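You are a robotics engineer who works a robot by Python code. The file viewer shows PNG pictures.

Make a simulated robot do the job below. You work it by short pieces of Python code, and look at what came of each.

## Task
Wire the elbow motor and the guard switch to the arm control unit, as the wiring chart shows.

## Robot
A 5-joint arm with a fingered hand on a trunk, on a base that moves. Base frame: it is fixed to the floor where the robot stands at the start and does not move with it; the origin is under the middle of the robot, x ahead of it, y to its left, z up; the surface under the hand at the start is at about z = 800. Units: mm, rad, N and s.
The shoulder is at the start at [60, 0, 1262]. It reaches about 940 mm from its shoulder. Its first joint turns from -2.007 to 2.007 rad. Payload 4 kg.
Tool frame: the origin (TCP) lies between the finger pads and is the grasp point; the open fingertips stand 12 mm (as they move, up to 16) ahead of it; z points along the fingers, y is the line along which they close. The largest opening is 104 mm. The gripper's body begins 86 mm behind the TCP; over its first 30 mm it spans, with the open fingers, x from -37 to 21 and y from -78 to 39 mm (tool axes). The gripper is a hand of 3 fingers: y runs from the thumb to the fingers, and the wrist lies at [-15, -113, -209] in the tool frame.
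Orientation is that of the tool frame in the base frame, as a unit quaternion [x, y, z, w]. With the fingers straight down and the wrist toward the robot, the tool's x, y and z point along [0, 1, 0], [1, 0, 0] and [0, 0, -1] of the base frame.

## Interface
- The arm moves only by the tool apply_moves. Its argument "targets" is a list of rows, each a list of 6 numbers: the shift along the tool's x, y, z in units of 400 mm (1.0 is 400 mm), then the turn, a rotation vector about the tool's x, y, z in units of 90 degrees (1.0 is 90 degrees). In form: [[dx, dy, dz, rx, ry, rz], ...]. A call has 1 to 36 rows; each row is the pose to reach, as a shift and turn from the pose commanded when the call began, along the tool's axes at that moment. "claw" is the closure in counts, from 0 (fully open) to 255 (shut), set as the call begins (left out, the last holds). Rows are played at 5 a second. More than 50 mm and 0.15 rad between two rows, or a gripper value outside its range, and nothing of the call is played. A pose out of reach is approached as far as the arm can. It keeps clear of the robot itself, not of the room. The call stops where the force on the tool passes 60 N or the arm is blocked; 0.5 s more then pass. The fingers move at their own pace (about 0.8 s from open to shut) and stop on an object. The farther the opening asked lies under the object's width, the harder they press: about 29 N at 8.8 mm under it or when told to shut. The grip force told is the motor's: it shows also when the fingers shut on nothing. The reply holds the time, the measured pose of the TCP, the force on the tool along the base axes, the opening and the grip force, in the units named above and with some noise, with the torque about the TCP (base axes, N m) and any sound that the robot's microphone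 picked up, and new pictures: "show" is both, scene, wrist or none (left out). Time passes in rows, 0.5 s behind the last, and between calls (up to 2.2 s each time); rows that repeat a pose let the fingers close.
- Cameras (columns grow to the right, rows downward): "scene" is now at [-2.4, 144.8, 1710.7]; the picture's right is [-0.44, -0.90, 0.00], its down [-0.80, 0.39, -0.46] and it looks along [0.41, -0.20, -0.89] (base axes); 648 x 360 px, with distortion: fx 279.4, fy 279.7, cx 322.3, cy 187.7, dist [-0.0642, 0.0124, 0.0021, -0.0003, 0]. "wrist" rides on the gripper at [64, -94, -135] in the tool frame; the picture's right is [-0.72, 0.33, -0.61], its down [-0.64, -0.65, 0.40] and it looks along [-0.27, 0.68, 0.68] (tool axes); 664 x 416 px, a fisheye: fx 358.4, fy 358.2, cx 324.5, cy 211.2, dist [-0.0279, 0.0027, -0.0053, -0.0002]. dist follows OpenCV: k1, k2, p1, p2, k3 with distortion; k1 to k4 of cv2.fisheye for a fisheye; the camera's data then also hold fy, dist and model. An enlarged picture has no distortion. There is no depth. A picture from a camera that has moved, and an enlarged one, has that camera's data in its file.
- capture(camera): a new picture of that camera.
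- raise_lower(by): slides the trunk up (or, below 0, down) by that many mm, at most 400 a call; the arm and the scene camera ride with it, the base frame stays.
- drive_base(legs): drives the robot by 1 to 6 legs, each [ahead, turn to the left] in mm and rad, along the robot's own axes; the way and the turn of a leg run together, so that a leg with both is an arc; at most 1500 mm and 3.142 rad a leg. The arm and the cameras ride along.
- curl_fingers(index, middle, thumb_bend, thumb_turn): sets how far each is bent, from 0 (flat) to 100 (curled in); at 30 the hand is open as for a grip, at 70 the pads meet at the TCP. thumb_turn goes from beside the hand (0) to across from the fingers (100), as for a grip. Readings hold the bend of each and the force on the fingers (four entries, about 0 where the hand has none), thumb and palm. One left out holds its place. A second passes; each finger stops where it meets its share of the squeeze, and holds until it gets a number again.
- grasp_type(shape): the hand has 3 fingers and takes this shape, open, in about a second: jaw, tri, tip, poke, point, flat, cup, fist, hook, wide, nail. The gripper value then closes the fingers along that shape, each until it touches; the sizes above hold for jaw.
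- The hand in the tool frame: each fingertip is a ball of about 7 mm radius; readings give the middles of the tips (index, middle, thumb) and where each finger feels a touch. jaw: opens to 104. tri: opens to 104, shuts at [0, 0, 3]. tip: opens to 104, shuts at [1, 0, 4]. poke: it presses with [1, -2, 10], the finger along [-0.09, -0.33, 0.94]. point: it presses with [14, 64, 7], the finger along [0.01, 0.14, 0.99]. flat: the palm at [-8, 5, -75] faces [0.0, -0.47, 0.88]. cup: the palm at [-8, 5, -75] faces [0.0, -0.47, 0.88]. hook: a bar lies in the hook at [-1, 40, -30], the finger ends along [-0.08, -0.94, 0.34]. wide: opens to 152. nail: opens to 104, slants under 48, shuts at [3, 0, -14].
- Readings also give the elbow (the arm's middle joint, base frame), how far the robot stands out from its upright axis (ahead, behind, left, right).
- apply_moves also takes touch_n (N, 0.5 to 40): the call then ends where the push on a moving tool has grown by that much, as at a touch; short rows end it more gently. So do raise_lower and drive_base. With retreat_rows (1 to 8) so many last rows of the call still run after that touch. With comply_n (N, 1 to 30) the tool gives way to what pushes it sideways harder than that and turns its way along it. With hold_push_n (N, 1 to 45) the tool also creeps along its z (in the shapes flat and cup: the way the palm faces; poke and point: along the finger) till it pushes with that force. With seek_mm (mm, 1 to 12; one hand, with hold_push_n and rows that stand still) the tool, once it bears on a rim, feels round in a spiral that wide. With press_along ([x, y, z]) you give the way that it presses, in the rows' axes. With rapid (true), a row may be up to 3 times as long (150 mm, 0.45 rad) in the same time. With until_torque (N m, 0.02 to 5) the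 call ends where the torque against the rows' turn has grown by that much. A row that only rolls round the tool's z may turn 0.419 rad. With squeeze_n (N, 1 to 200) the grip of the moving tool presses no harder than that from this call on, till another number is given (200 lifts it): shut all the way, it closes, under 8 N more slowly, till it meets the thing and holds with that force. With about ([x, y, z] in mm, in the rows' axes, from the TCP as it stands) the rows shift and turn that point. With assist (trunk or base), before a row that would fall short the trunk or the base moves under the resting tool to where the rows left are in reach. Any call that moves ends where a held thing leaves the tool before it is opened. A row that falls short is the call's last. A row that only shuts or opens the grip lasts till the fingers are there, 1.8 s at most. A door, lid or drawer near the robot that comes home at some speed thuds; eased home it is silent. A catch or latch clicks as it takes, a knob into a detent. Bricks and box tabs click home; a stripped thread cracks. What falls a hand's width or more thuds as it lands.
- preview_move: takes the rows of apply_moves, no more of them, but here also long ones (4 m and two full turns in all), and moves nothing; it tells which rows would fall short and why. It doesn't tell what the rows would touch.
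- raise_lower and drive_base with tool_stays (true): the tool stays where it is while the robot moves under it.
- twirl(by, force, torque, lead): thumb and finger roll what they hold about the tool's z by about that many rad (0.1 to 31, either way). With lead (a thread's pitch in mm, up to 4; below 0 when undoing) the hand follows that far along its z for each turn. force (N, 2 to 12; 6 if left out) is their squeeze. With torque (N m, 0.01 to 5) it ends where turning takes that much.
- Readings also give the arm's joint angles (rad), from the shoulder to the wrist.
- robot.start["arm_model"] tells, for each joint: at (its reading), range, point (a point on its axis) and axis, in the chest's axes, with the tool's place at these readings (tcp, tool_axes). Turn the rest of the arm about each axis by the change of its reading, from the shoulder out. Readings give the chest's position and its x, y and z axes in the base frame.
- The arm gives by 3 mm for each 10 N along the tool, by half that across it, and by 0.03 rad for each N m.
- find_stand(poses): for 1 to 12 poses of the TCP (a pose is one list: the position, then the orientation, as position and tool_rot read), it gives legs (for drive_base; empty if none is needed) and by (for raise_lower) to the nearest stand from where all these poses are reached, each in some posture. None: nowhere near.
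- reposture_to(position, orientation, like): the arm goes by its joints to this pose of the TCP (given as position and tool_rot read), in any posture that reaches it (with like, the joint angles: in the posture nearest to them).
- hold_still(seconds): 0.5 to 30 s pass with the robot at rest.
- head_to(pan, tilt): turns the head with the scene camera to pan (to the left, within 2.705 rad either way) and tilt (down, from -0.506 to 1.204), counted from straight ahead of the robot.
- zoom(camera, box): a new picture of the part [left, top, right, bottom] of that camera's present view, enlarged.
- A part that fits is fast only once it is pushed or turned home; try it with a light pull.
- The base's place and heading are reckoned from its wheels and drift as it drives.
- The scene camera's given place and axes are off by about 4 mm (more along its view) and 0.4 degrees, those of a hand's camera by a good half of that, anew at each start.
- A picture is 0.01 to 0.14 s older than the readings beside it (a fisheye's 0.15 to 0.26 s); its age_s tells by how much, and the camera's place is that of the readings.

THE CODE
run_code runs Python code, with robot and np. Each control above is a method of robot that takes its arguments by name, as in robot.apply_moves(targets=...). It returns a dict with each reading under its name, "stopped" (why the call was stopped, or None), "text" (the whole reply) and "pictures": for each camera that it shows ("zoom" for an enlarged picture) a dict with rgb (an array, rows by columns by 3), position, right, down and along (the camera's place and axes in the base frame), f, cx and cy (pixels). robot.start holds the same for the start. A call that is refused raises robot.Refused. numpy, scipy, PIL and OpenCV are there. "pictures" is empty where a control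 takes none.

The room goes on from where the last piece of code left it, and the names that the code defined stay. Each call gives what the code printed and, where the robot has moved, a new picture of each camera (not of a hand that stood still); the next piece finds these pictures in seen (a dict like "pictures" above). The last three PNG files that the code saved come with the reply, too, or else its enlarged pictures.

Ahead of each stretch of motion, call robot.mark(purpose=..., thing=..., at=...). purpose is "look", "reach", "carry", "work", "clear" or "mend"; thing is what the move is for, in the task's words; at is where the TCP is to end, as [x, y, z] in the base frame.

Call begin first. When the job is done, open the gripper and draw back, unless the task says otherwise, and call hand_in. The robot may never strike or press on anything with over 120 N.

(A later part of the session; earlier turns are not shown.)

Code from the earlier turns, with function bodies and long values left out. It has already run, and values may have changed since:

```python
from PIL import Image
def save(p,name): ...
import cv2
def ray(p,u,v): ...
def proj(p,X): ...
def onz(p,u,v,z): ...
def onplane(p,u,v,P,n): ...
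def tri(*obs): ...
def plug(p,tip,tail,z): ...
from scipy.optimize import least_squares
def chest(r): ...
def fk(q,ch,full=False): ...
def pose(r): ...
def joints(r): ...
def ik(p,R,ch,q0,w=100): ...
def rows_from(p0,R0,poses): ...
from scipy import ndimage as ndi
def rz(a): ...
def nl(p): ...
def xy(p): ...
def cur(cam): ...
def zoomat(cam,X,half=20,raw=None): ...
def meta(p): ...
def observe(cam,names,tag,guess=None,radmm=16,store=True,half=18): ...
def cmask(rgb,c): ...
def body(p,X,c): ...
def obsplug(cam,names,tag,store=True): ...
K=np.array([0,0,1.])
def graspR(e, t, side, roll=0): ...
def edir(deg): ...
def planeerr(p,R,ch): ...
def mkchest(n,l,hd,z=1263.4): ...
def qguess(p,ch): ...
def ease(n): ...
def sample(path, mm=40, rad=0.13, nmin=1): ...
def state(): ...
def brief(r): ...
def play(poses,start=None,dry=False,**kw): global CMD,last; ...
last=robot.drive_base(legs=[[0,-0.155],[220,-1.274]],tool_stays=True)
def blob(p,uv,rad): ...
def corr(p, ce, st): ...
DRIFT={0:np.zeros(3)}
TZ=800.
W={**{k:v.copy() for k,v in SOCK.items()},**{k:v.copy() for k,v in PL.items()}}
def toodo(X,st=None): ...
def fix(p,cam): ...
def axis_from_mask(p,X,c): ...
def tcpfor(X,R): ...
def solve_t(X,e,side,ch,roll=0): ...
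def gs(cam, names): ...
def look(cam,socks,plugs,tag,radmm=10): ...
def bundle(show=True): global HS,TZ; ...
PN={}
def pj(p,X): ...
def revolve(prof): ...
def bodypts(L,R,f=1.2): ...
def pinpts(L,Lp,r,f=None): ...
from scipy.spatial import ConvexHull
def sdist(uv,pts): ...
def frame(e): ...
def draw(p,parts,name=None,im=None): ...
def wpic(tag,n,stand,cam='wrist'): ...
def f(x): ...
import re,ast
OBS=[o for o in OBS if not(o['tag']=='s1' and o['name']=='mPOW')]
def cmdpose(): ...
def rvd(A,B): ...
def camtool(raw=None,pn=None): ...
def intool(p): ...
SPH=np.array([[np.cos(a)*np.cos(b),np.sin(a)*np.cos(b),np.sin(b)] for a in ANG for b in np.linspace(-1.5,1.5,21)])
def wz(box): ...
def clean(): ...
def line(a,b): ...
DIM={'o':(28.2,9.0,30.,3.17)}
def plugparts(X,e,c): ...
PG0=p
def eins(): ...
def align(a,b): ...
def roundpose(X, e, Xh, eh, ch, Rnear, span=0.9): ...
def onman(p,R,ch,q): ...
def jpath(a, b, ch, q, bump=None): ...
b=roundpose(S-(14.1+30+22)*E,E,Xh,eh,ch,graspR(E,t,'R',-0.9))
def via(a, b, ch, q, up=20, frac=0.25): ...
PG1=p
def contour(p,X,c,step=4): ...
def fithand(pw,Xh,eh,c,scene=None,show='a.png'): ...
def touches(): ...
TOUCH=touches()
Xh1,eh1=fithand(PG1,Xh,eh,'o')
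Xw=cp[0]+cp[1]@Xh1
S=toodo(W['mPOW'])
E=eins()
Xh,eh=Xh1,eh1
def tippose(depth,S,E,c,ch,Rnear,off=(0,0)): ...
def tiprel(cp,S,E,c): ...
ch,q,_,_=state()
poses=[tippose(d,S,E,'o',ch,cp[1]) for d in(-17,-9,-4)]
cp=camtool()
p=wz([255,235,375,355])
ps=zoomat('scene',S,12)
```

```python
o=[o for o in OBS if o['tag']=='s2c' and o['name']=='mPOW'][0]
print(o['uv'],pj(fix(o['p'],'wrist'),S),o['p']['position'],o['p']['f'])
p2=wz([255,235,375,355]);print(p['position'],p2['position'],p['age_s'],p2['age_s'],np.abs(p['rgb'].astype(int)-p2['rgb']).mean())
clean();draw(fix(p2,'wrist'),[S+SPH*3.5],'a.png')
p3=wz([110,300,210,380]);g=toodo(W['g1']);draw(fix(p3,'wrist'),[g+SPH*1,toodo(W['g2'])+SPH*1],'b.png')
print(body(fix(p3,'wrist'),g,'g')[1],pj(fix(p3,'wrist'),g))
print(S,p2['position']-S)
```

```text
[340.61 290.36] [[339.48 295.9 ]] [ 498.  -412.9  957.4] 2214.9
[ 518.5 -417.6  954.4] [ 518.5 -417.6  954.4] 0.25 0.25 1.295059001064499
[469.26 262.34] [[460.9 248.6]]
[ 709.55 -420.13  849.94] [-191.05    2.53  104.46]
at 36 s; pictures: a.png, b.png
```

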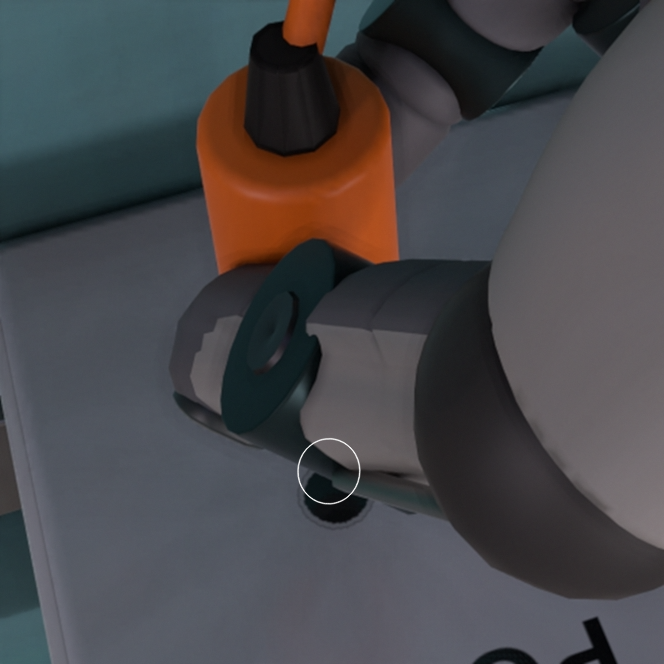

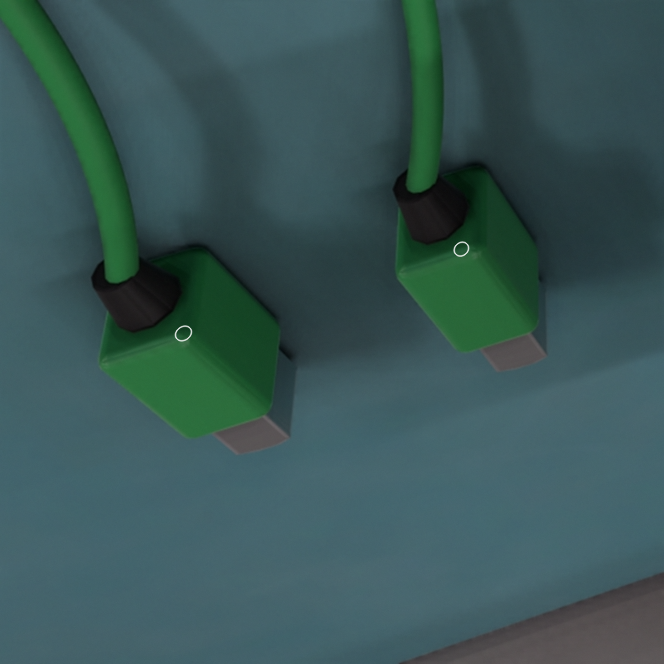

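```python
last=robot.hold_still(seconds=0.5);brief(last);print(last['time_s'])
p2=wz([255,235,375,355]);print(p2['position'],p2['age_s'],np.abs(p['rgb'].astype(int)-p2['rgb']).mean())
clean();draw(fix(p2,'wrist'),[S+SPH*3.5],'a.png')
p3=wz([110,300,210,380]);print(body(fix(p3,'wrist'),g,'g')[1],pj(fix(p3,'wrist'),g))
tiprel(camtool(),S,E,'o')
```

```text
pos [ 662.8 -412.6  851.6] F [1.0, -0.8, 0.4] T [0.02, -0.01, -0.02] w 13.1 gf 28.7 stopped None
  tips [[-0.1, 13.5, 2.8], [-7.9, -2.8, -58.4], [0.2, -11.5, 2.5]] ff [27.6, 0.0, 0.0, 0.0, 27.5, 0.1] q [ -85.7   65.2  101.2  -22.6 -131.5]
  > mean force: [0.18, -0.1, -0.09]
  > touch: [[-0.1, 10.6, 2.8], -, [0.6, -8.6, 3.5]]
37.0
[ 518.3 -417.4  954.3] 0.226 5.774919708956308
[460.77 251.55] [[459.89 250.31]]
tip rel [-3.03 -0.06  0.07] dir [0.07 0.42]
at 37 s; pictures: scene, wrist, a.png
```

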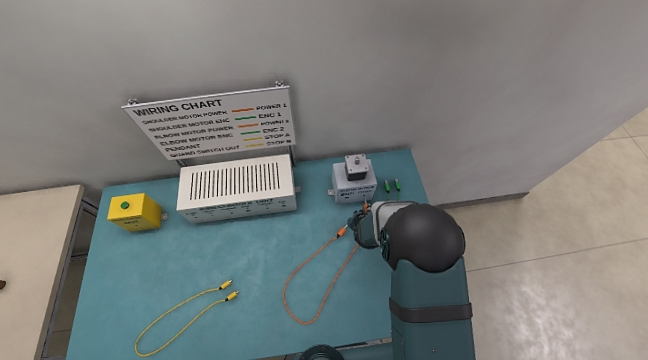

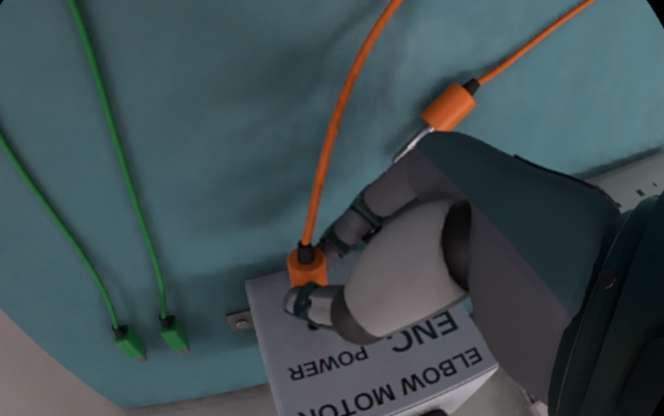

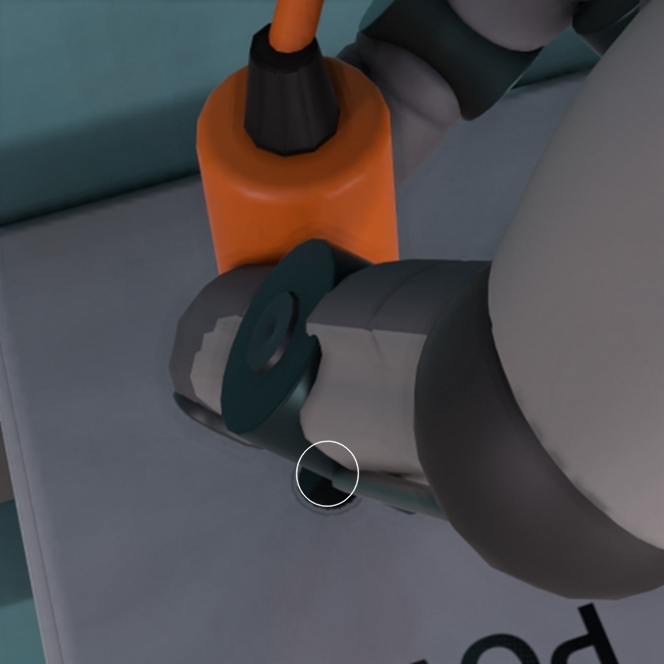

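```python
cp=camtool();ch,q,_,_=state()
poses=[tippose(d,S,E,'o',ch,cp[1],(0,0.4)) for d in(-1,2,5,9,13,17,21,25,28,31)]
robot.mark(purpose='work',thing='orange lead, first plug, into the motor POWER socket',at=list(poses[-1][0]))
play(poses,start=cp,touch_n=8)
cp=camtool();tiprel(cp,S,E,'o');clean()
ps=zoomat('scene',S,12);draw(fix(ps,'scene'),plugparts(cp[0]+cp[1]@Xh,cp[1]@eh,'o')[:1],'b.png');
```

```text
pos [ 684.9 -414.4  851.6] F [-2.0, 1.6, 1.1] T [-0.02, -0.03, 0.0] w 13.1 gf 29.4 stopped stopped in row 9: the force on the tool changed by as much as was asked; the commanded pose now lies on the row's line, as far along as the tool got
  tips [[-0.1, 13.5, 2.8], [-7.9, -2.8, -58.4], [0.2, -11.5, 2.5]] ff [27.0, 0.1, 0.0, 0.0, 28.4, 0.0] q [ -85.9   66.4   96.1  -18.1 -131.2]
  > touch: [[-0.4, 9.5, 3.5], -, [1.0, -7.4, 3.2]]
  > joints allow a turn about the tool's z of: [0.0, 0.0]
  > stopped in row 9: the force on the tool changed by as much as was asked; the commanded pose now lies on the row's line, as far along as the tool got
  err [-11.05   3.07  -1.  ] [-0.11  0.1   0.01] 10 rows
tip rel [20.49  0.24 -0.72] dir [ 0.02 -0.19]
at 39 s; pictures: scene, wrist, b.png
```

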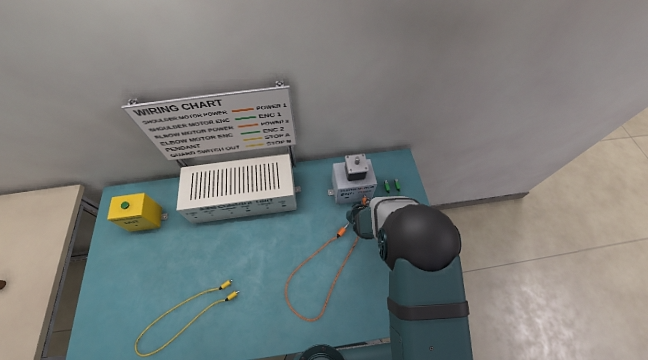

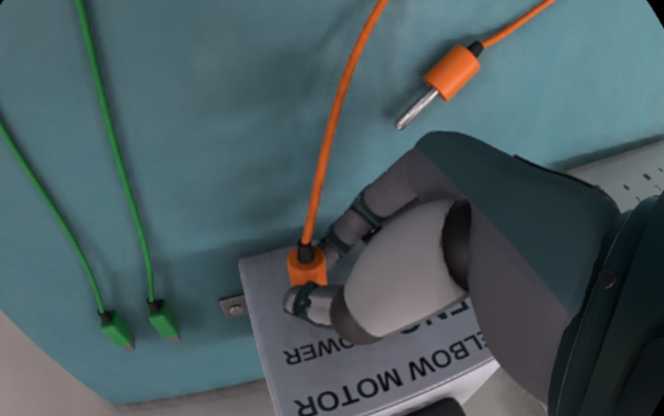

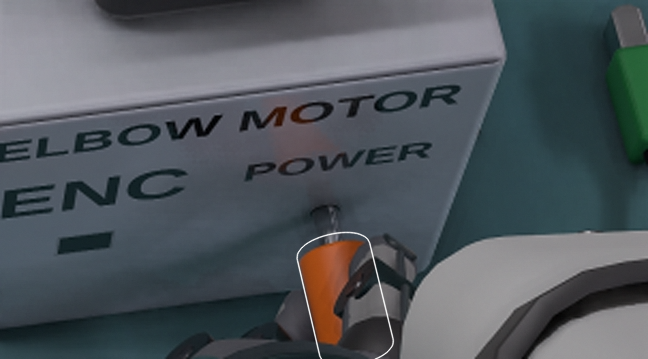

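```python
cp=camtool();ch,q,_,_=state()
def push(cp,dists,E,ch):
    X0=cp[0]+cp[1]@Xh;e0=cp[1]@eh
    return [roundpose(X0+E*d,e0,Xh,eh,ch,cp[1],0.3) for d in dists]
poses=push(cp,np.arange(2,19,1.6),E,ch)
robot.mark(purpose='work',thing='orange lead, first plug, press home',at=list(cp[0]+E*10))
play(poses,start=cp,touch_n=24)
cp=camtool();tiprel(cp,S,E,'o');clean()
ps=zoomat('scene',S,12);draw(fix(ps,'scene'),plugparts(cp[0]+cp[1]@Xh,cp[1]@eh,'o')[:1],'b.png');save(wz([255,215,365,325]),'a.png')
```

```text
pos [ 696.7 -416.5  851.7] F [-9.8, 2.9, 2.4] T [0.0, 0.0, -0.05] w 13.6 gf 28.7 stopped None
  tips [[1.5, 12.5, 3.5], [-7.9, -2.8, -58.4], [0.6, -11.5, 3.2]] ff [28.8, 0.0, 0.0, 0.1, 29.9, 0.1] q [ -86.    67.4   92.8  -15.4 -131.1]
  > touch: [[0.6, 9.2, 3.2], -, [1.5, -8.5, 3.4]]
  > joints allow a turn about the tool's z of: [0.0, 0.0]
  > heard: snap
  err [-6.71  1.77  0.07] [-0.14  0.31 -0.04] 11 rows
tip rel [34.32 -0.39  0.4 ] dir [ 0.07 -0.41]
at 42 s; pictures: scene, wrist, b.png, a.png
```

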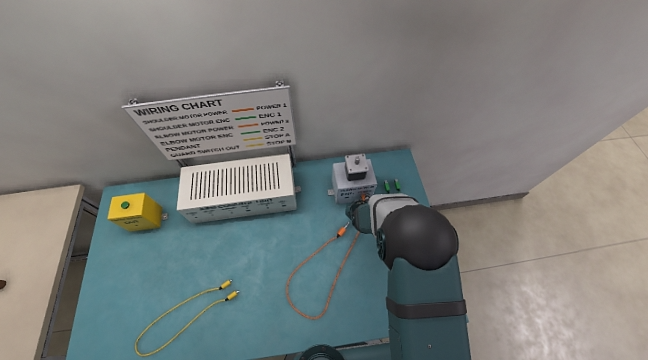

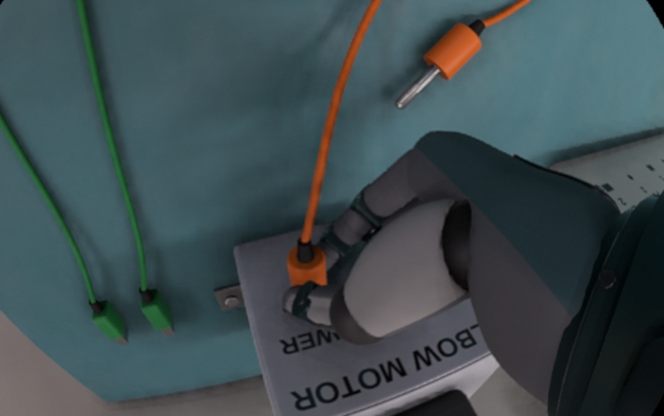

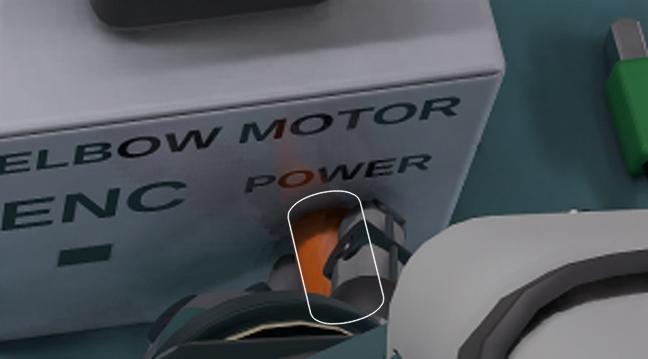

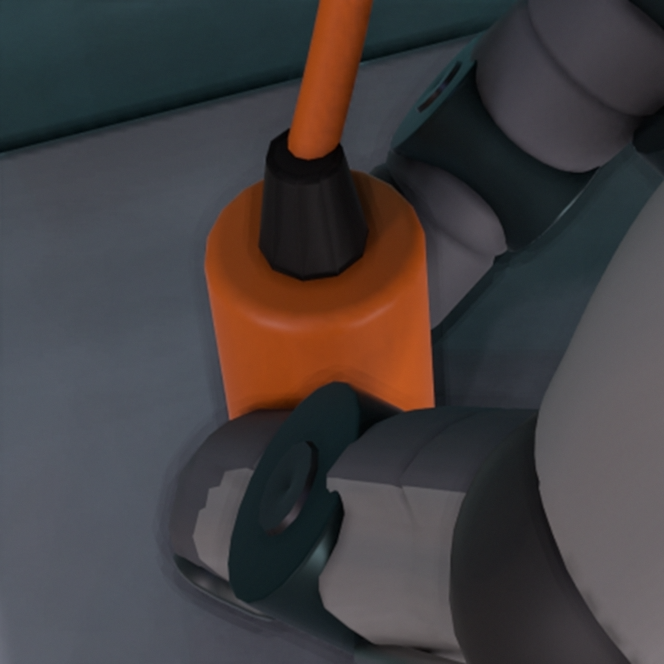

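```python
cp=camtool();ch,q,_,_=state()
poses=push(cp,[-2.5,-5,-7,-7,-7],E,ch)
robot.mark(purpose='work',thing='orange lead, first plug, light pull to check',at=list(cp[0]-E*5))
play(poses,start=cp)
cp=camtool();tiprel(cp,S,E,'o');clean()
ps=zoomat('scene',S,12);draw(fix(ps,'scene'),plugparts(S-14.1*E,E,'o')[:1],'b.png')
p=wz([255,215,365,325]);draw(fix(p,'wrist'),plugparts(S-14.1*E,E,'o')[:1],'a.png');
```

```text
pos [ 697.1 -416.9  852. ] F [1.5, -1.9, 2.0] T [-0.03, -0.06, -0.05] w 12.9 gf 29.0 stopped None
  tips [[0.2, 13.2, 3.1], [-7.9, -2.8, -58.4], [0.6, -11.7, 2.6]] ff [26.9, 0.0, 0.0, 0.1, 29.2, 0.0] q [ -86.    67.2   93.4  -16.2 -131. ]
  > mean force: [0.54, -0.86, 0.77]
  > touch: [[0.0, 10.3, 2.9], -, [0.1, -8.8, 2.7]]
  > joints allow a turn about the tool's z of: [0.0, 0.0]
  err [ 4.84  0.51 -0.92] [-0.01 -0.25  0.07] 5 rows
tip rel [31.09  0.13  0.74] dir [ 0.09 -0.14]
at 44 s; pictures: scene, wrist, b.png, a.png
```

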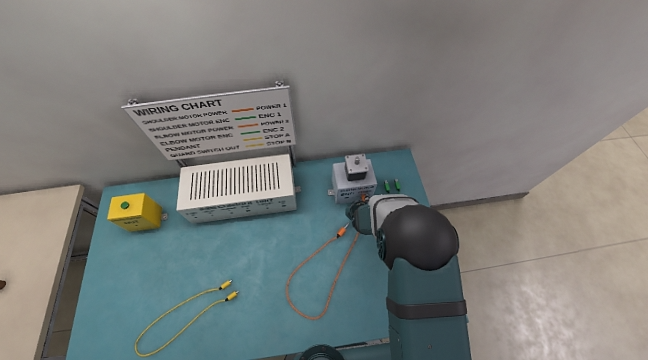

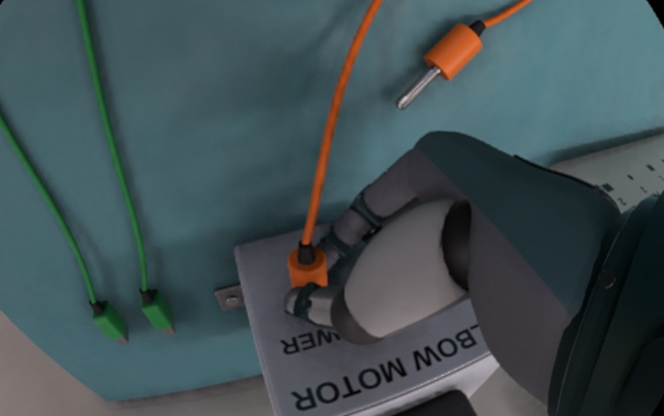

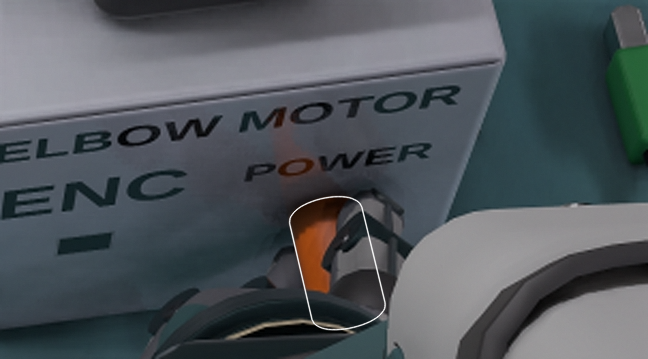

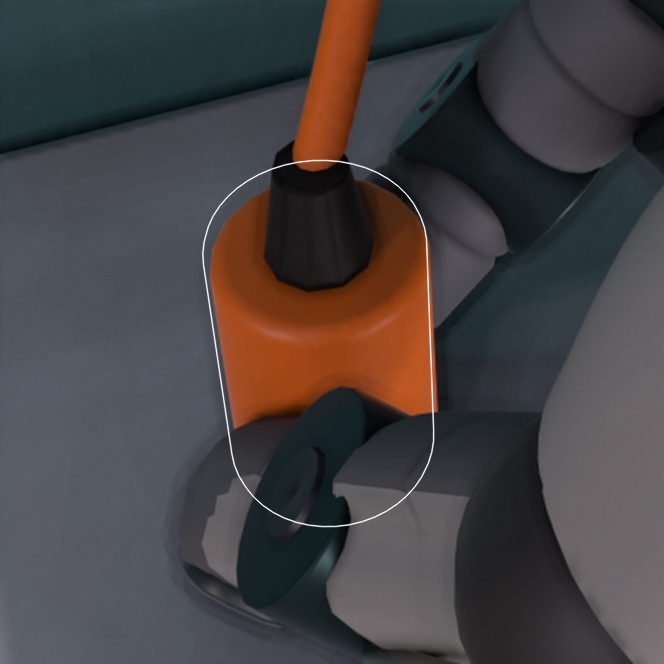

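```python
cp=camtool();ch,q,_,_=state();pA=np.array(last['position'])
poses=push(cp,[-2.5,-2.5,-2.5],E,ch)
play(poses,start=cp)
print('moved',(np.array(last['position'])-pA)@frame(E))
clean();ps=zoomat('scene',S,12);draw(fix(ps,'scene'),plugparts(S-14.1*E,E,'o')[:1],'b.png');
```

```text
pos [ 696.7 -416.9  852.2] F [5.3, -1.5, 1.6] T [0.03, 0.01, -0.04] w 13.2 gf 28.7 stopped None
  tips [[0.2, 13.2, 3.1], [-7.9, -2.8, -58.4], [-1.0, -11.5, 2.8]] ff [26.6, 0.1, 0.0, 0.1, 28.2, 0.0] q [ -86.    67.1   93.7  -16.5 -131. ]
  > mean force: [4.68, -1.5, 1.37]
  > touch: [[0.3, 10.4, 3.3], -, [-1.6, -8.2, 3.2]]
  > joints allow a turn about the tool's z of: [0.0, 0.0]
  err [ 3.12  0.18 -0.84] [-0.05 -0.04 -0.08] 3 rows
moved [-0.4  -0.05  0.2 ]
at 44 s; pictures: scene, wrist, b.png
```

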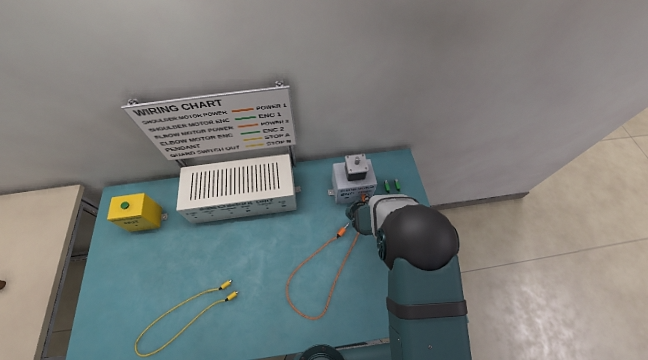

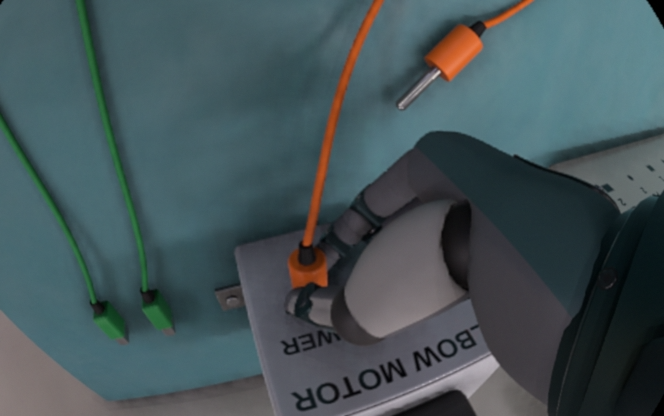

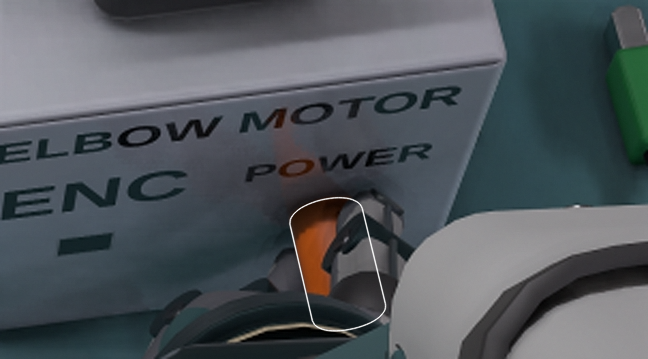

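```python
def fittable(pics,X,edeg,c,show='a.png',zfree=False):
    L,Rr,Lp,r=DIM[c];B=bodypts(L,Rr);C=[contour(p,X,c) for p in pics]
    def f(x):
        Xc=np.r_[x[:2],TZ+Rr+x[3]];P=B@frame(edir(x[2])).T+Xc
        d=np.concatenate([sdist(pj(p,P),cw)/s for p,(cw,s) in zip(pics,C)])
        return np.r_[np.sign(d)*np.sqrt(np.log1p((d/0.2)**2))*0.4,x[3]/(1.0 if zfree else 0.01)]
    def f0(x):
        Xc=np.r_[x[:2],TZ+Rr];P=B@frame(edir(x[2])).T+Xc
        return np.concatenate([sdist(pj(p,P),cw)/s for p,(cw,s) in zip(pics,C)])
    b=body(pics[0],X,c);X0=onz(pics[0],*b[1],TZ+Rr) if b else X
    s0=min((least_squares(f0,np.r_[X0[:2],edeg+k],loss='soft_l1',f_scale=0.3) for k in(-20,0,20)),key=lambda z:z.cost)
    s=least_squares(f,np.r_[s0.x,0]);Xc=np.r_[s.x[:2],TZ+Rr+s.x[3]]
    if show:Image.fromarray(np.hstack([cv2.resize(draw(p,plugparts(Xc,edir(s.x[2]),c)),None,fx=664/p['rgb'].shape[0],fy=664/p['rgb'].shape[0])[:664] for p in pics])).save(show)
    print('plug',Xc,'dir',s.x[2].round(2),'cost',s.cost.round(1));return Xc,s.x[2]
def wzat(X,mm=45):
    raw=cur('wrist');return fix(zoomat('wrist',X,max(20,raw['f']*mm/np.linalg.norm(X-raw['position'])),raw),'wrist')
OBS=[o for o in OBS]
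clean();X1,d1=fittable([wzat(toodo(W['o1']))],toodo(W['o1']),-54,'o')
X1=X1+2.0*E  # the hand is drawn 2 mm toward the socket by the pull
cp=camtool();ch,q,_,_=state();e=edir(d1)
t=solve_t(X1+e,e,'R',ch);Rg=graspR(e,t,'R');pg=tcpfor(X1+e,Rg);print(np.degrees(t),pg)
def leave(cp,b,ch,q,back,frac=0.3):
    f,qb=jpath((cp[0]+back,cp[1]),b,ch,q)
    def g(s):
        s2=np.clip((s-frac*0.6)/(1-frac*0.6),0,1);p,R=f(s2*s2*(3-2*s2)*0.5+s2*0.5);k=np.clip(s/frac,0,1)
        p=p-back*(1-k)**2
        return (p,onman(p,R,ch,q+(qb-q)*s2)[0]) if s<1 else b
    return g,qb
back=-40*cp[1][:,2]+10*K
g,qb=leave(cp,(pg+[0,0,40],Rg),ch,q,back);print(np.degrees(qb))
poses=sample(g,mm=25,rad=0.13)
for p_,R_ in poses:print(((p_-S)@frame(E)).round(),round(np.degrees(planeerr(p_,R_,ch)),2))
play(poses,start=cp,dry=True)
```

```text
plug [ 619.04 -311.57  808.8 ] dir -54.96 cost 3.2
40.28254580225415 [ 621.01 -310.08  811.45]
[-93.52  64.3  115.05 -51.85 -54.63]
[-23.   5.  10.] 0.01
[-39.  16.  24.] 0.01
[-50.  27.  27.] 0.01
[-55.  35.  25.] 0.01
[-61.  42.  22.] 0.01
[-67.  49.  19.] 0.01
[-72.  57.  16.] 0.01
[-78.  64.  14.] 0.0
[-83.  71.  11.] 0.0
[-89.  79.   8.] 0.0
[-94.  86.   6.] 0.0
[-100.   93.    3.] 0.0
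[-103.   97.    2.] 0.0
13 rows; every row is in reach
fingertips at the last pose, as now bent (base frame): [[633.0, -301.0, 848.0], [600.0, -283.0, 901.0], [612.0, -316.0, 849.0]]
at 44 s; pictures: scene, wrist, a.png
```

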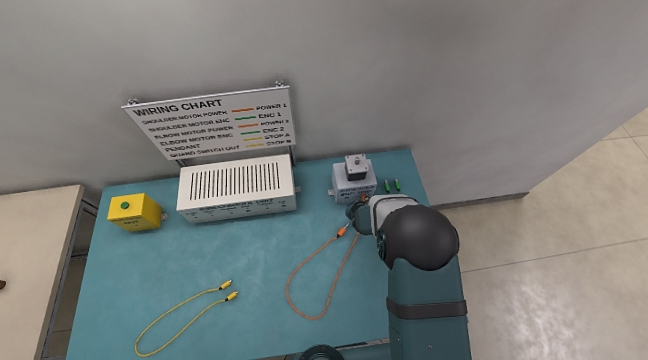

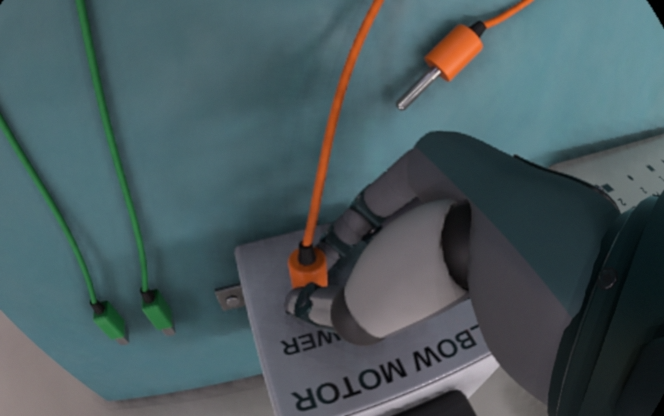

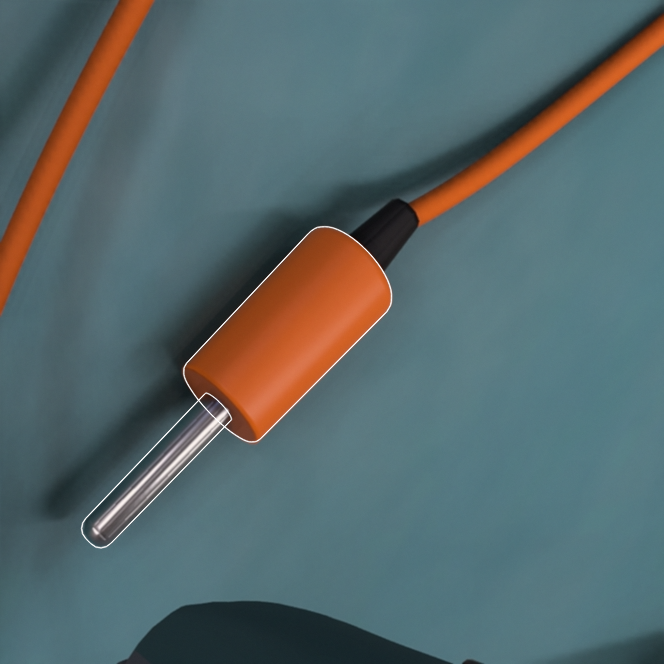

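```python
g,qb=leave(cp,(pg+[0,0,28],Rg),ch,q,back)
poses=sample(g,mm=25,rad=0.13)
robot.mark(purpose='clear',thing='orange lead, first plug',at=list(poses[1][0]))
play([cp],start=cp,claw=182)
robot.mark(purpose='reach',thing='orange lead, second plug',at=list(pg))
play(poses,start=cp)
last=robot.hold_still(seconds=0.5)
clean();X1b,d1b=fittable([wzat(X1)],X1,d1,'o',zfree=True)
look('wrist',['uE2'],[],'s2d')
ps=zoomat('scene',S,14);draw(fix(ps,'scene'),plugparts(S-14.1*E,E,'o')[:1],'b.png');
```

```text
pos [ 697.1 -417.1  851.9] F [0.3, 0.4, -0.4] T [-0.01, 0.03, 0.0] w 30.9 gf 0.1 stopped None
  tips [[0.2, 22.5, 3.9], [-7.8, -4.5, -48.7], [0.5, -22.8, 3.0]] ff [0.1, 0.0, 0.0, 0.0, 0.1, 0.1] q [ -86.    67.2   93.5  -16.3 -131. ]
  > mean force: [0.31, 0.11, 0.93]
  > joints allow a turn about the tool's z of: [0.0, 0.0]
  err [ 2.83  1.26 -0.92] [ 0.19 -0.09 -0.01] 1 rows
pos [ 620.8 -306.9  839.1] F [0.6, -0.9, 0.5] T [-0.01, -0.01, -0.01] w 30.9 gf 0.0 stopped None
  tips [[0.2, 22.5, 3.9], [-9.0, -4.6, -47.4], [0.5, -22.8, 3.0]] ff [0.0, 0.0, 0.1, 0.0, 0.0, 0.0] q [-93.8  66.4 113.6 -52.2 -54.5]
  > joints allow a turn about the tool's z of: [0.0, 0.0]
  err [-0.21  3.18 -0.35] [0.04 0.21 0.14] 13 rows
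plug [ 620.75 -312.71  808.77] dir -54.74 cost 1.6
uE2 [314.6 359. ] off mm [0.8 0.2] area mm2 149.1 0.96
at 50 s; pictures: scene, wrist, a.png, obs_wrist.png, b.png
```

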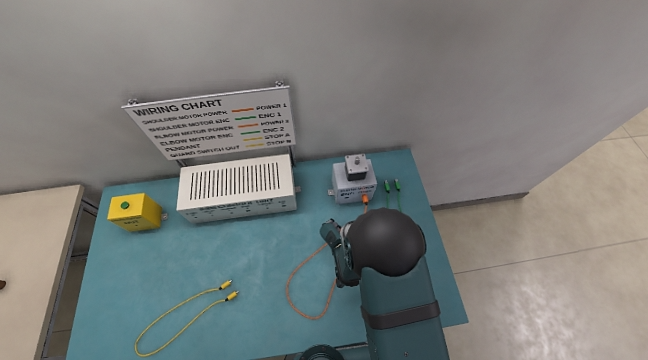

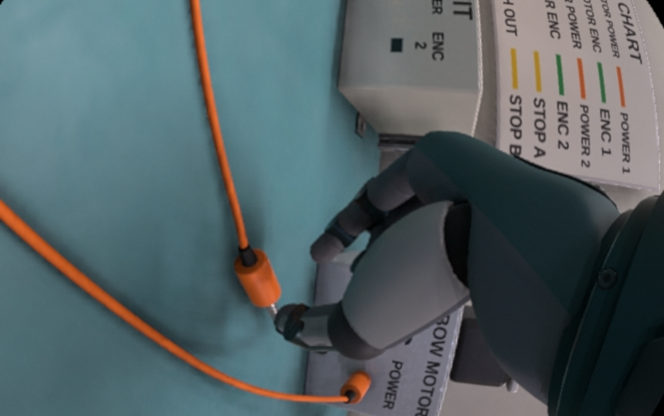

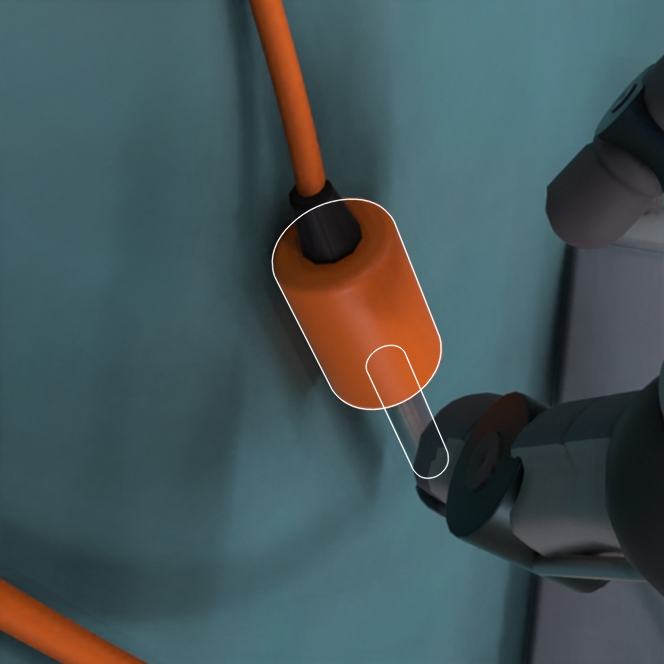

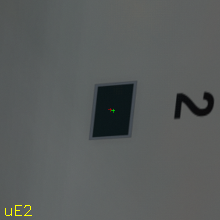

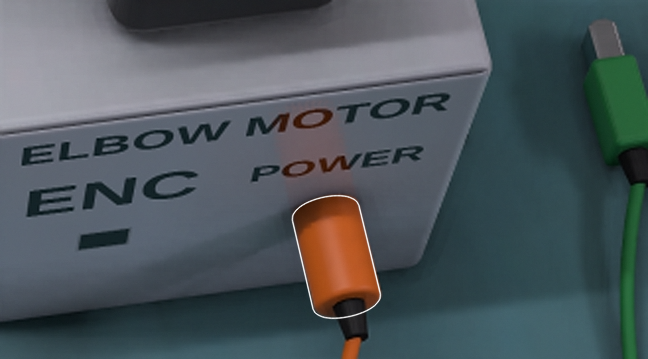

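```python
cp=camtool();ch,q,_,_=state();e=edir(d1b);X=X1b.copy();X[2]=TZ+9
PIN=np.array([0.2,0.3,3.1])
t=solve_t(X+e,e,'R',ch);Rg=graspR(e,t,'R');pg=tcpfor(X+e,Rg);print(np.degrees(t),pg,rvd(Rg,cp[1]))
poses=[(pg+[0,0,h],Rg) for h in (19,9,3,0)]
robot.mark(purpose='reach',thing='orange lead, second plug',at=list(pg))
play(poses,start=cp)
cp=camtool();print([(cp[0]+cp[1]@t_-X)@frame(e) for t_ in np.array(last['fingertips'])[[0,2]]])
if np.linalg.norm(last['ft_force'])<4:
    play([cp,cp],start=cp,claw=255)
    TOUCH=touches();cp=camtool();eh=cp[1].T@e;Xh=cp[1].T@(X-cp[0]);clean()
    Xh,eh=fithand(wz([255,215,365,325]),Xh,eh,'o')
```

```text
41.015867799201615 [ 620.   -312.16  811.27] [-0.58 -0.74 -0.04]
pos [ 620.3 -313.4  810.8] F [0.4, 0.0, 0.6] T [-0.02, 0.03, 0.02] w 30.9 gf 0.1 stopped None
  tips [[0.2, 22.5, 3.9], [-9.0, -4.6, -47.4], [0.5, -22.8, 3.0]] ff [0.0, 0.0, 0.0, 0.0, 0.2, 0.0] q [-93.3  71.5 110.2 -54.8 -54.8]
  > joints allow a turn about the tool's z of: [0.0, 0.0]
  err [ 0.3  -1.24 -0.47] [ 0.33 -0.23 -0.43] 4 rows
[array([ 1.42, 20.14, -1.4 ]), array([  0.35, -25.15,  -1.17])]
pos [ 620.1 -313.3  810.8] F [0.0, 0.4, -0.3] T [-0.01, 0.03, 0.02] w 10.4 gf 29.1 stopped None
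  tips [[1.5, 11.1, 3.6], [-7.6, -3.2, -53.7], [0.7, -14.6, 3.4]] ff [27.9, 0.1, 0.0, 0.0, 27.8, 0.0] q [-93.3  71.5 110.2 -54.8 -54.8]
  > mean force: [0.11, -0.12, 0.14]
  > touch: [[1.1, 8.1, 4.4], -, [0.1, -10.5, 3.4]]
  > joints allow a turn about the tool's z of: [0.0, 0.0]
  err [ 1.92 -0.13  0.44] [ 0.   -0.06 -0.12] 2 rows
Xh [ 1.61 -1.09  1.51] eh [-0.75  0.    0.66] t 41.05 tip [-31.65  -0.96  30.47] axis off pinch [-0.75  0.12 -0.86] cost 6.6
at 53 s; pictures: scene, wrist, a.png
```

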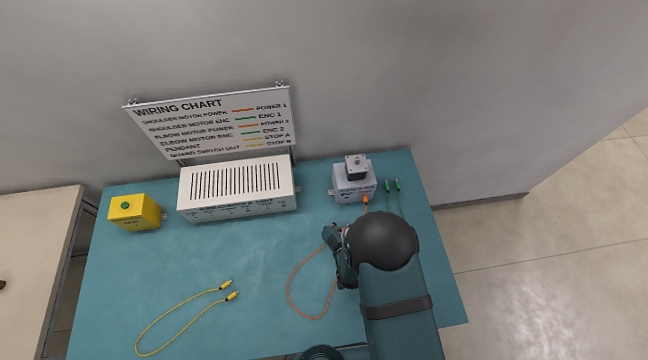

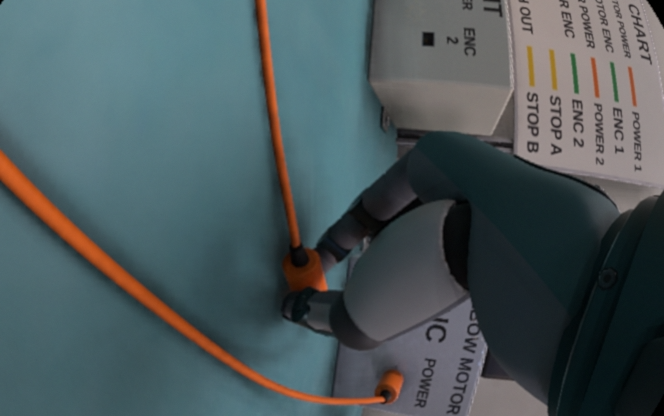

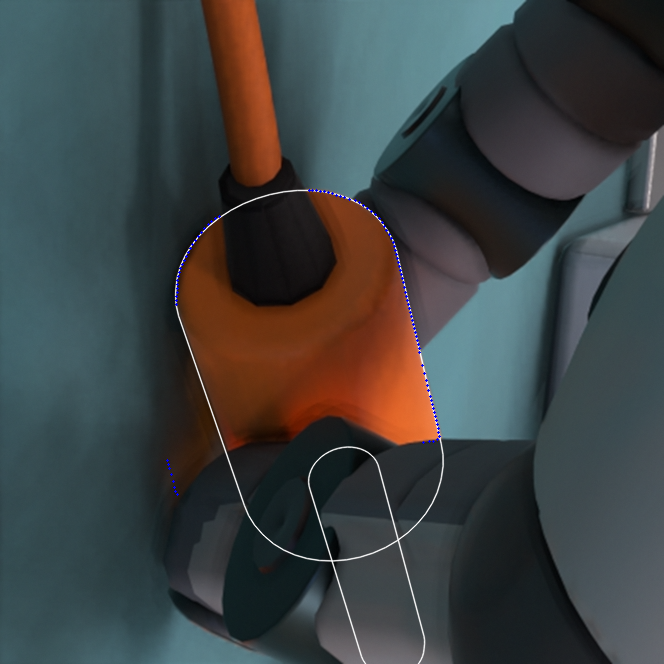

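```python
SP=np.array([[np.cos(a)*np.cos(b),np.sin(a)*np.cos(b),np.sin(b)] for a in np.linspace(0,np.pi/2,4) for b in np.linspace(0,np.pi/2,4)])
def boxpts(L,Wd,H,f=1.2,c=(0,0,0)):
    return np.vstack([(np.array([L/2-f,Wd/2-f,H/2-f])+f*SP)*[a,b,d] for a in(-1,1) for b in(-1,1) for d in(-1,1)])+c
def gparts(X,F,dim=None):
    L,Wd,H,Ls,ws,hs=dim or GD
    return [boxpts(L,Wd,H)@F.T+X,boxpts(Ls,ws,hs,0.3,(L/2+Ls/2,0,0))@F.T+X]
GV=[('start',0,'wrist'),('s2c',2,'wrist'),('s2b',2,'scene')]
GP={};ims=[]
for n in('g1','g2'):
    pics=[wpic(t_,n,s_,c_) for t_,s_,c_ in GV];C=[contour(p_,W[n],'g',2) for p_ in pics]
    def f(x):
        P=boxpts(x[3],x[4],x[5])@frame(edir(x[2])).T+[x[0],x[1],TZ+x[5]/2]
        # each view may be shifted a little
        return np.concatenate([sdist(pj(p_,P)+x[6+2*i:8+2*i]*s_,cw)/s_ for i,(p_,(cw,s_)) in enumerate(zip(pics,C))]+[x[6:]*0.3])
    s=least_squares(f,np.r_[W[n][:2],-5,28,12,16.5,np.zeros(6)],loss='soft_l1',f_scale=0.2);x=s.x;print(n,x,nl(np.r_[x[:2],0]));GP[n]=x
    ims+=[cv2.resize(draw(p_,gparts(np.r_[x[:2],TZ+x[5]/2],frame(edir(x[2])),(x[3],x[4],x[5],12,8,12))),(500,500)) for p_ in pics[:2]]
clean();Image.fromarray(np.hstack(ims)).save('a.png')
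ch,q,_,_=state();s_=DRIFT[2];cw_=rz(np.radians(s_[2]))@ch[0]+[s_[0],s_[1],0];print('centre',nl(cw_),'heading',np.degrees(last['robot x, y, heading'][2])+s_[2]+5.5)
```

```text
g1 [ 745.09 -496.41   -4.64   26.73   12.14   15.14    0.36   -0.11    0.18    0.31    0.19    0.05] [ 789.24 -422.72    0.  ]
g2 [ 741.98 -536.09   -4.33   26.76   12.1    15.16    0.26   -0.      0.28    0.44    0.29    0.2 ] [ 789.95 -462.51    0.  ]
centre [ 119.31 -166.55 1261.7 ] heading -91.34440046045535
at 53 s; pictures: a.png
```

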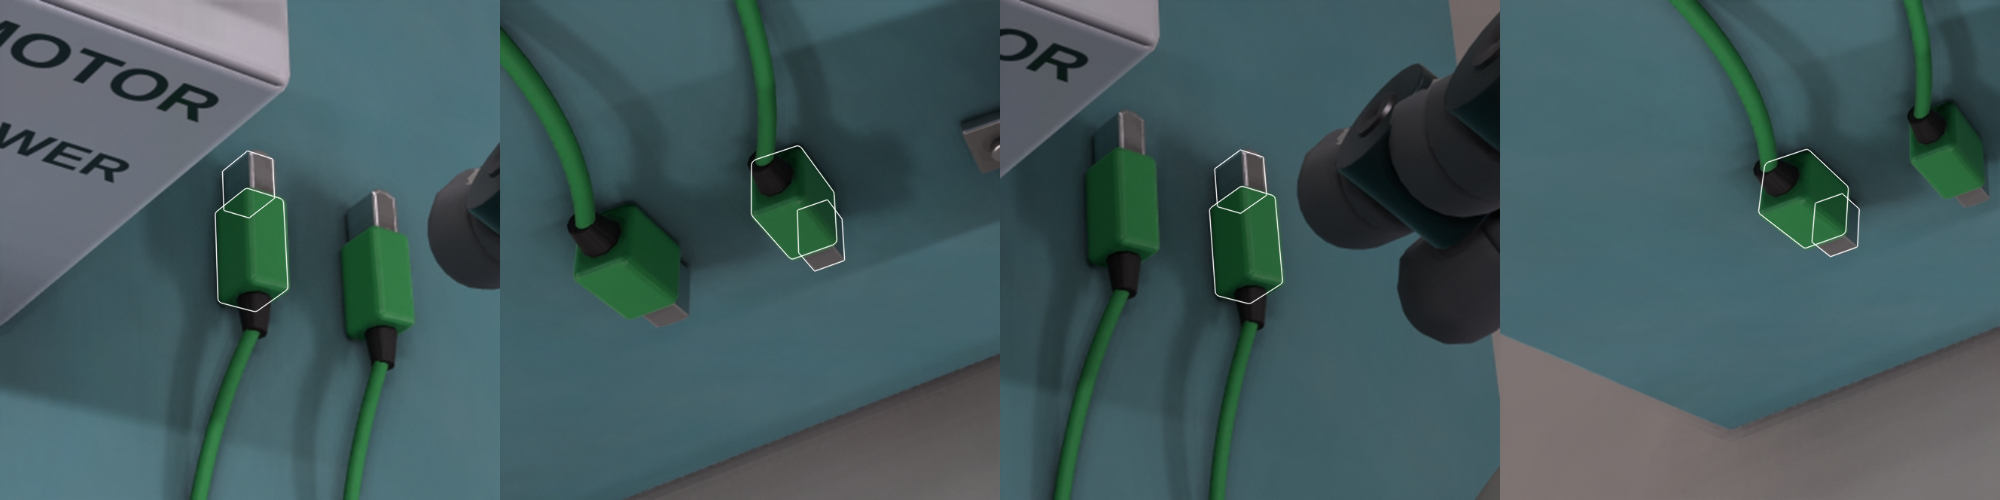

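```python
GD=(26.75,12.1,15.15,12,8,12)
cp=camtool();ch,q,_,_=state();E=eins()
S=toodo(W['uP2']);F=frame(E)
DR=305.;hv=ch[1][:,0]
Xc=S+hv*DR+F@[-44.1-45,40,25]
b=roundpose(Xc,E,Xh,eh,ch,graspR(E,t,'R',-0.85))
g,qb=via(cp,b,ch,q,up=35);print(np.degrees(qb))
poses=sample(g,mm=25,rad=0.12)
Sm=toodo(W['mPOW'])
for p_,R_ in poses:print(((p_-Sm)@F).round(),((p_+R_@(Xh+44*eh)-Sm)@F).round(),round(np.degrees(planeerr(p_,R_,ch)),2))
robot.mark(purpose='carry',thing='orange lead, second plug, to POWER 2',at=list(S-E*66))
if play(poses,start=cp) and last['stopped'] is None:
    last=robot.drive_base(legs=[[-DR,0]]);STAND=3;print(last['text'])
```

```text
[ -92.22   56.99  111.72  -20.48 -116.44]
[-105.   94.  -28.] [-76.  61. -30.] -0.0
[-105.   92.   -6.] [-75.  60.  -8.] -0.0
[-104.   90.   -0.] [-72.  60.  -0.] 0.0
[-103.   87.    3.] [-69.  59.   4.] 0.0
[-102.   84.    6.] [-66.  59.   8.] 0.0
[-101.   82.    9.] [-63.  60.  12.] 0.0
[-100.   79.   12.] [-61.  60.  15.] 0.0
[-99.  76.  15.] [-58.  61.  18.] 0.0
[-98.  74.  18.] [-56.  62.  20.] 0.0
[-97.  71.  21.] [-54.  63.  22.] 0.0
[-97.  68.  24.] [-53.  64.  24.] 0.0
[-96.  67.  26.] [-52.  65.  25.] 0.0
pos [ 625.2 -340.8  876.8] F [0.2, 0.0, 0.6] T [0.01, -0.04, 0.03] w 10.3 gf 28.8 stopped None
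  tips [[1.5, 11.1, 3.6], [-7.6, -1.8, -57.5], [0.5, -14.5, 2.3]] ff [28.3, 0.1, 0.0, 0.0, 28.1, 0.0] q [ -92.4   57.1  111.4  -20.5 -116.5]
  > touch: [[1.3, 7.4, 3.7], -, [0.4, -9.7, 2.4]]
  > joints allow a turn about the tool's z of: [0.0, 0.0]
  err [1.77 0.1  1.04] [-0.04 -0.24  0.25] 12 rows
time_s: 57.7
position: [674.0, -30.0, 874.9]
tool_rot: [-0.075, 0.873, -0.374, 0.304]
ft_force: [-0.5, -0.3, -0.4]
ft_torque: [0.02, 0.02, 0.02]
grip_width: 10.3
grip_force: 28.7
shape: tip
bend: [67.0, 100.0, 64.0, 100.0]
finger forces: [28.2, 0.0, 0.0, 0.0, 28.0, 0.0]
fingertips: [[1.5, 11.1, 3.6], [-7.6, -1.8, -57.5], [0.9, -15.1, 2.4]]
touch: [[1.3, 7.9, 4.5], -, [0.9, -9.8, 3.0]]
joint angles: [-1.611, 0.997, 0.0, 1.946, 0.0, -0.36, -2.032]
elbow: [446.9, 36.7, 1413.5]
trunk travel left (down, up): [-775.0, 215.0]
robot x, y, heading: [153.3, 128.2, -1.72]
stands out: [286.0, 286.0, 555.0, 326.0]
chest position: [152.8, 127.3, 1262.4]
chest axes: [[-0.1519, -0.9884, -0.0009], [0.9884, -0.1519, -0.0003], [0.0001, -0.0009, 1.0]]
head pan, tilt: [1.449, 1.1]
at 58 s; pictures: scene, wrist
```

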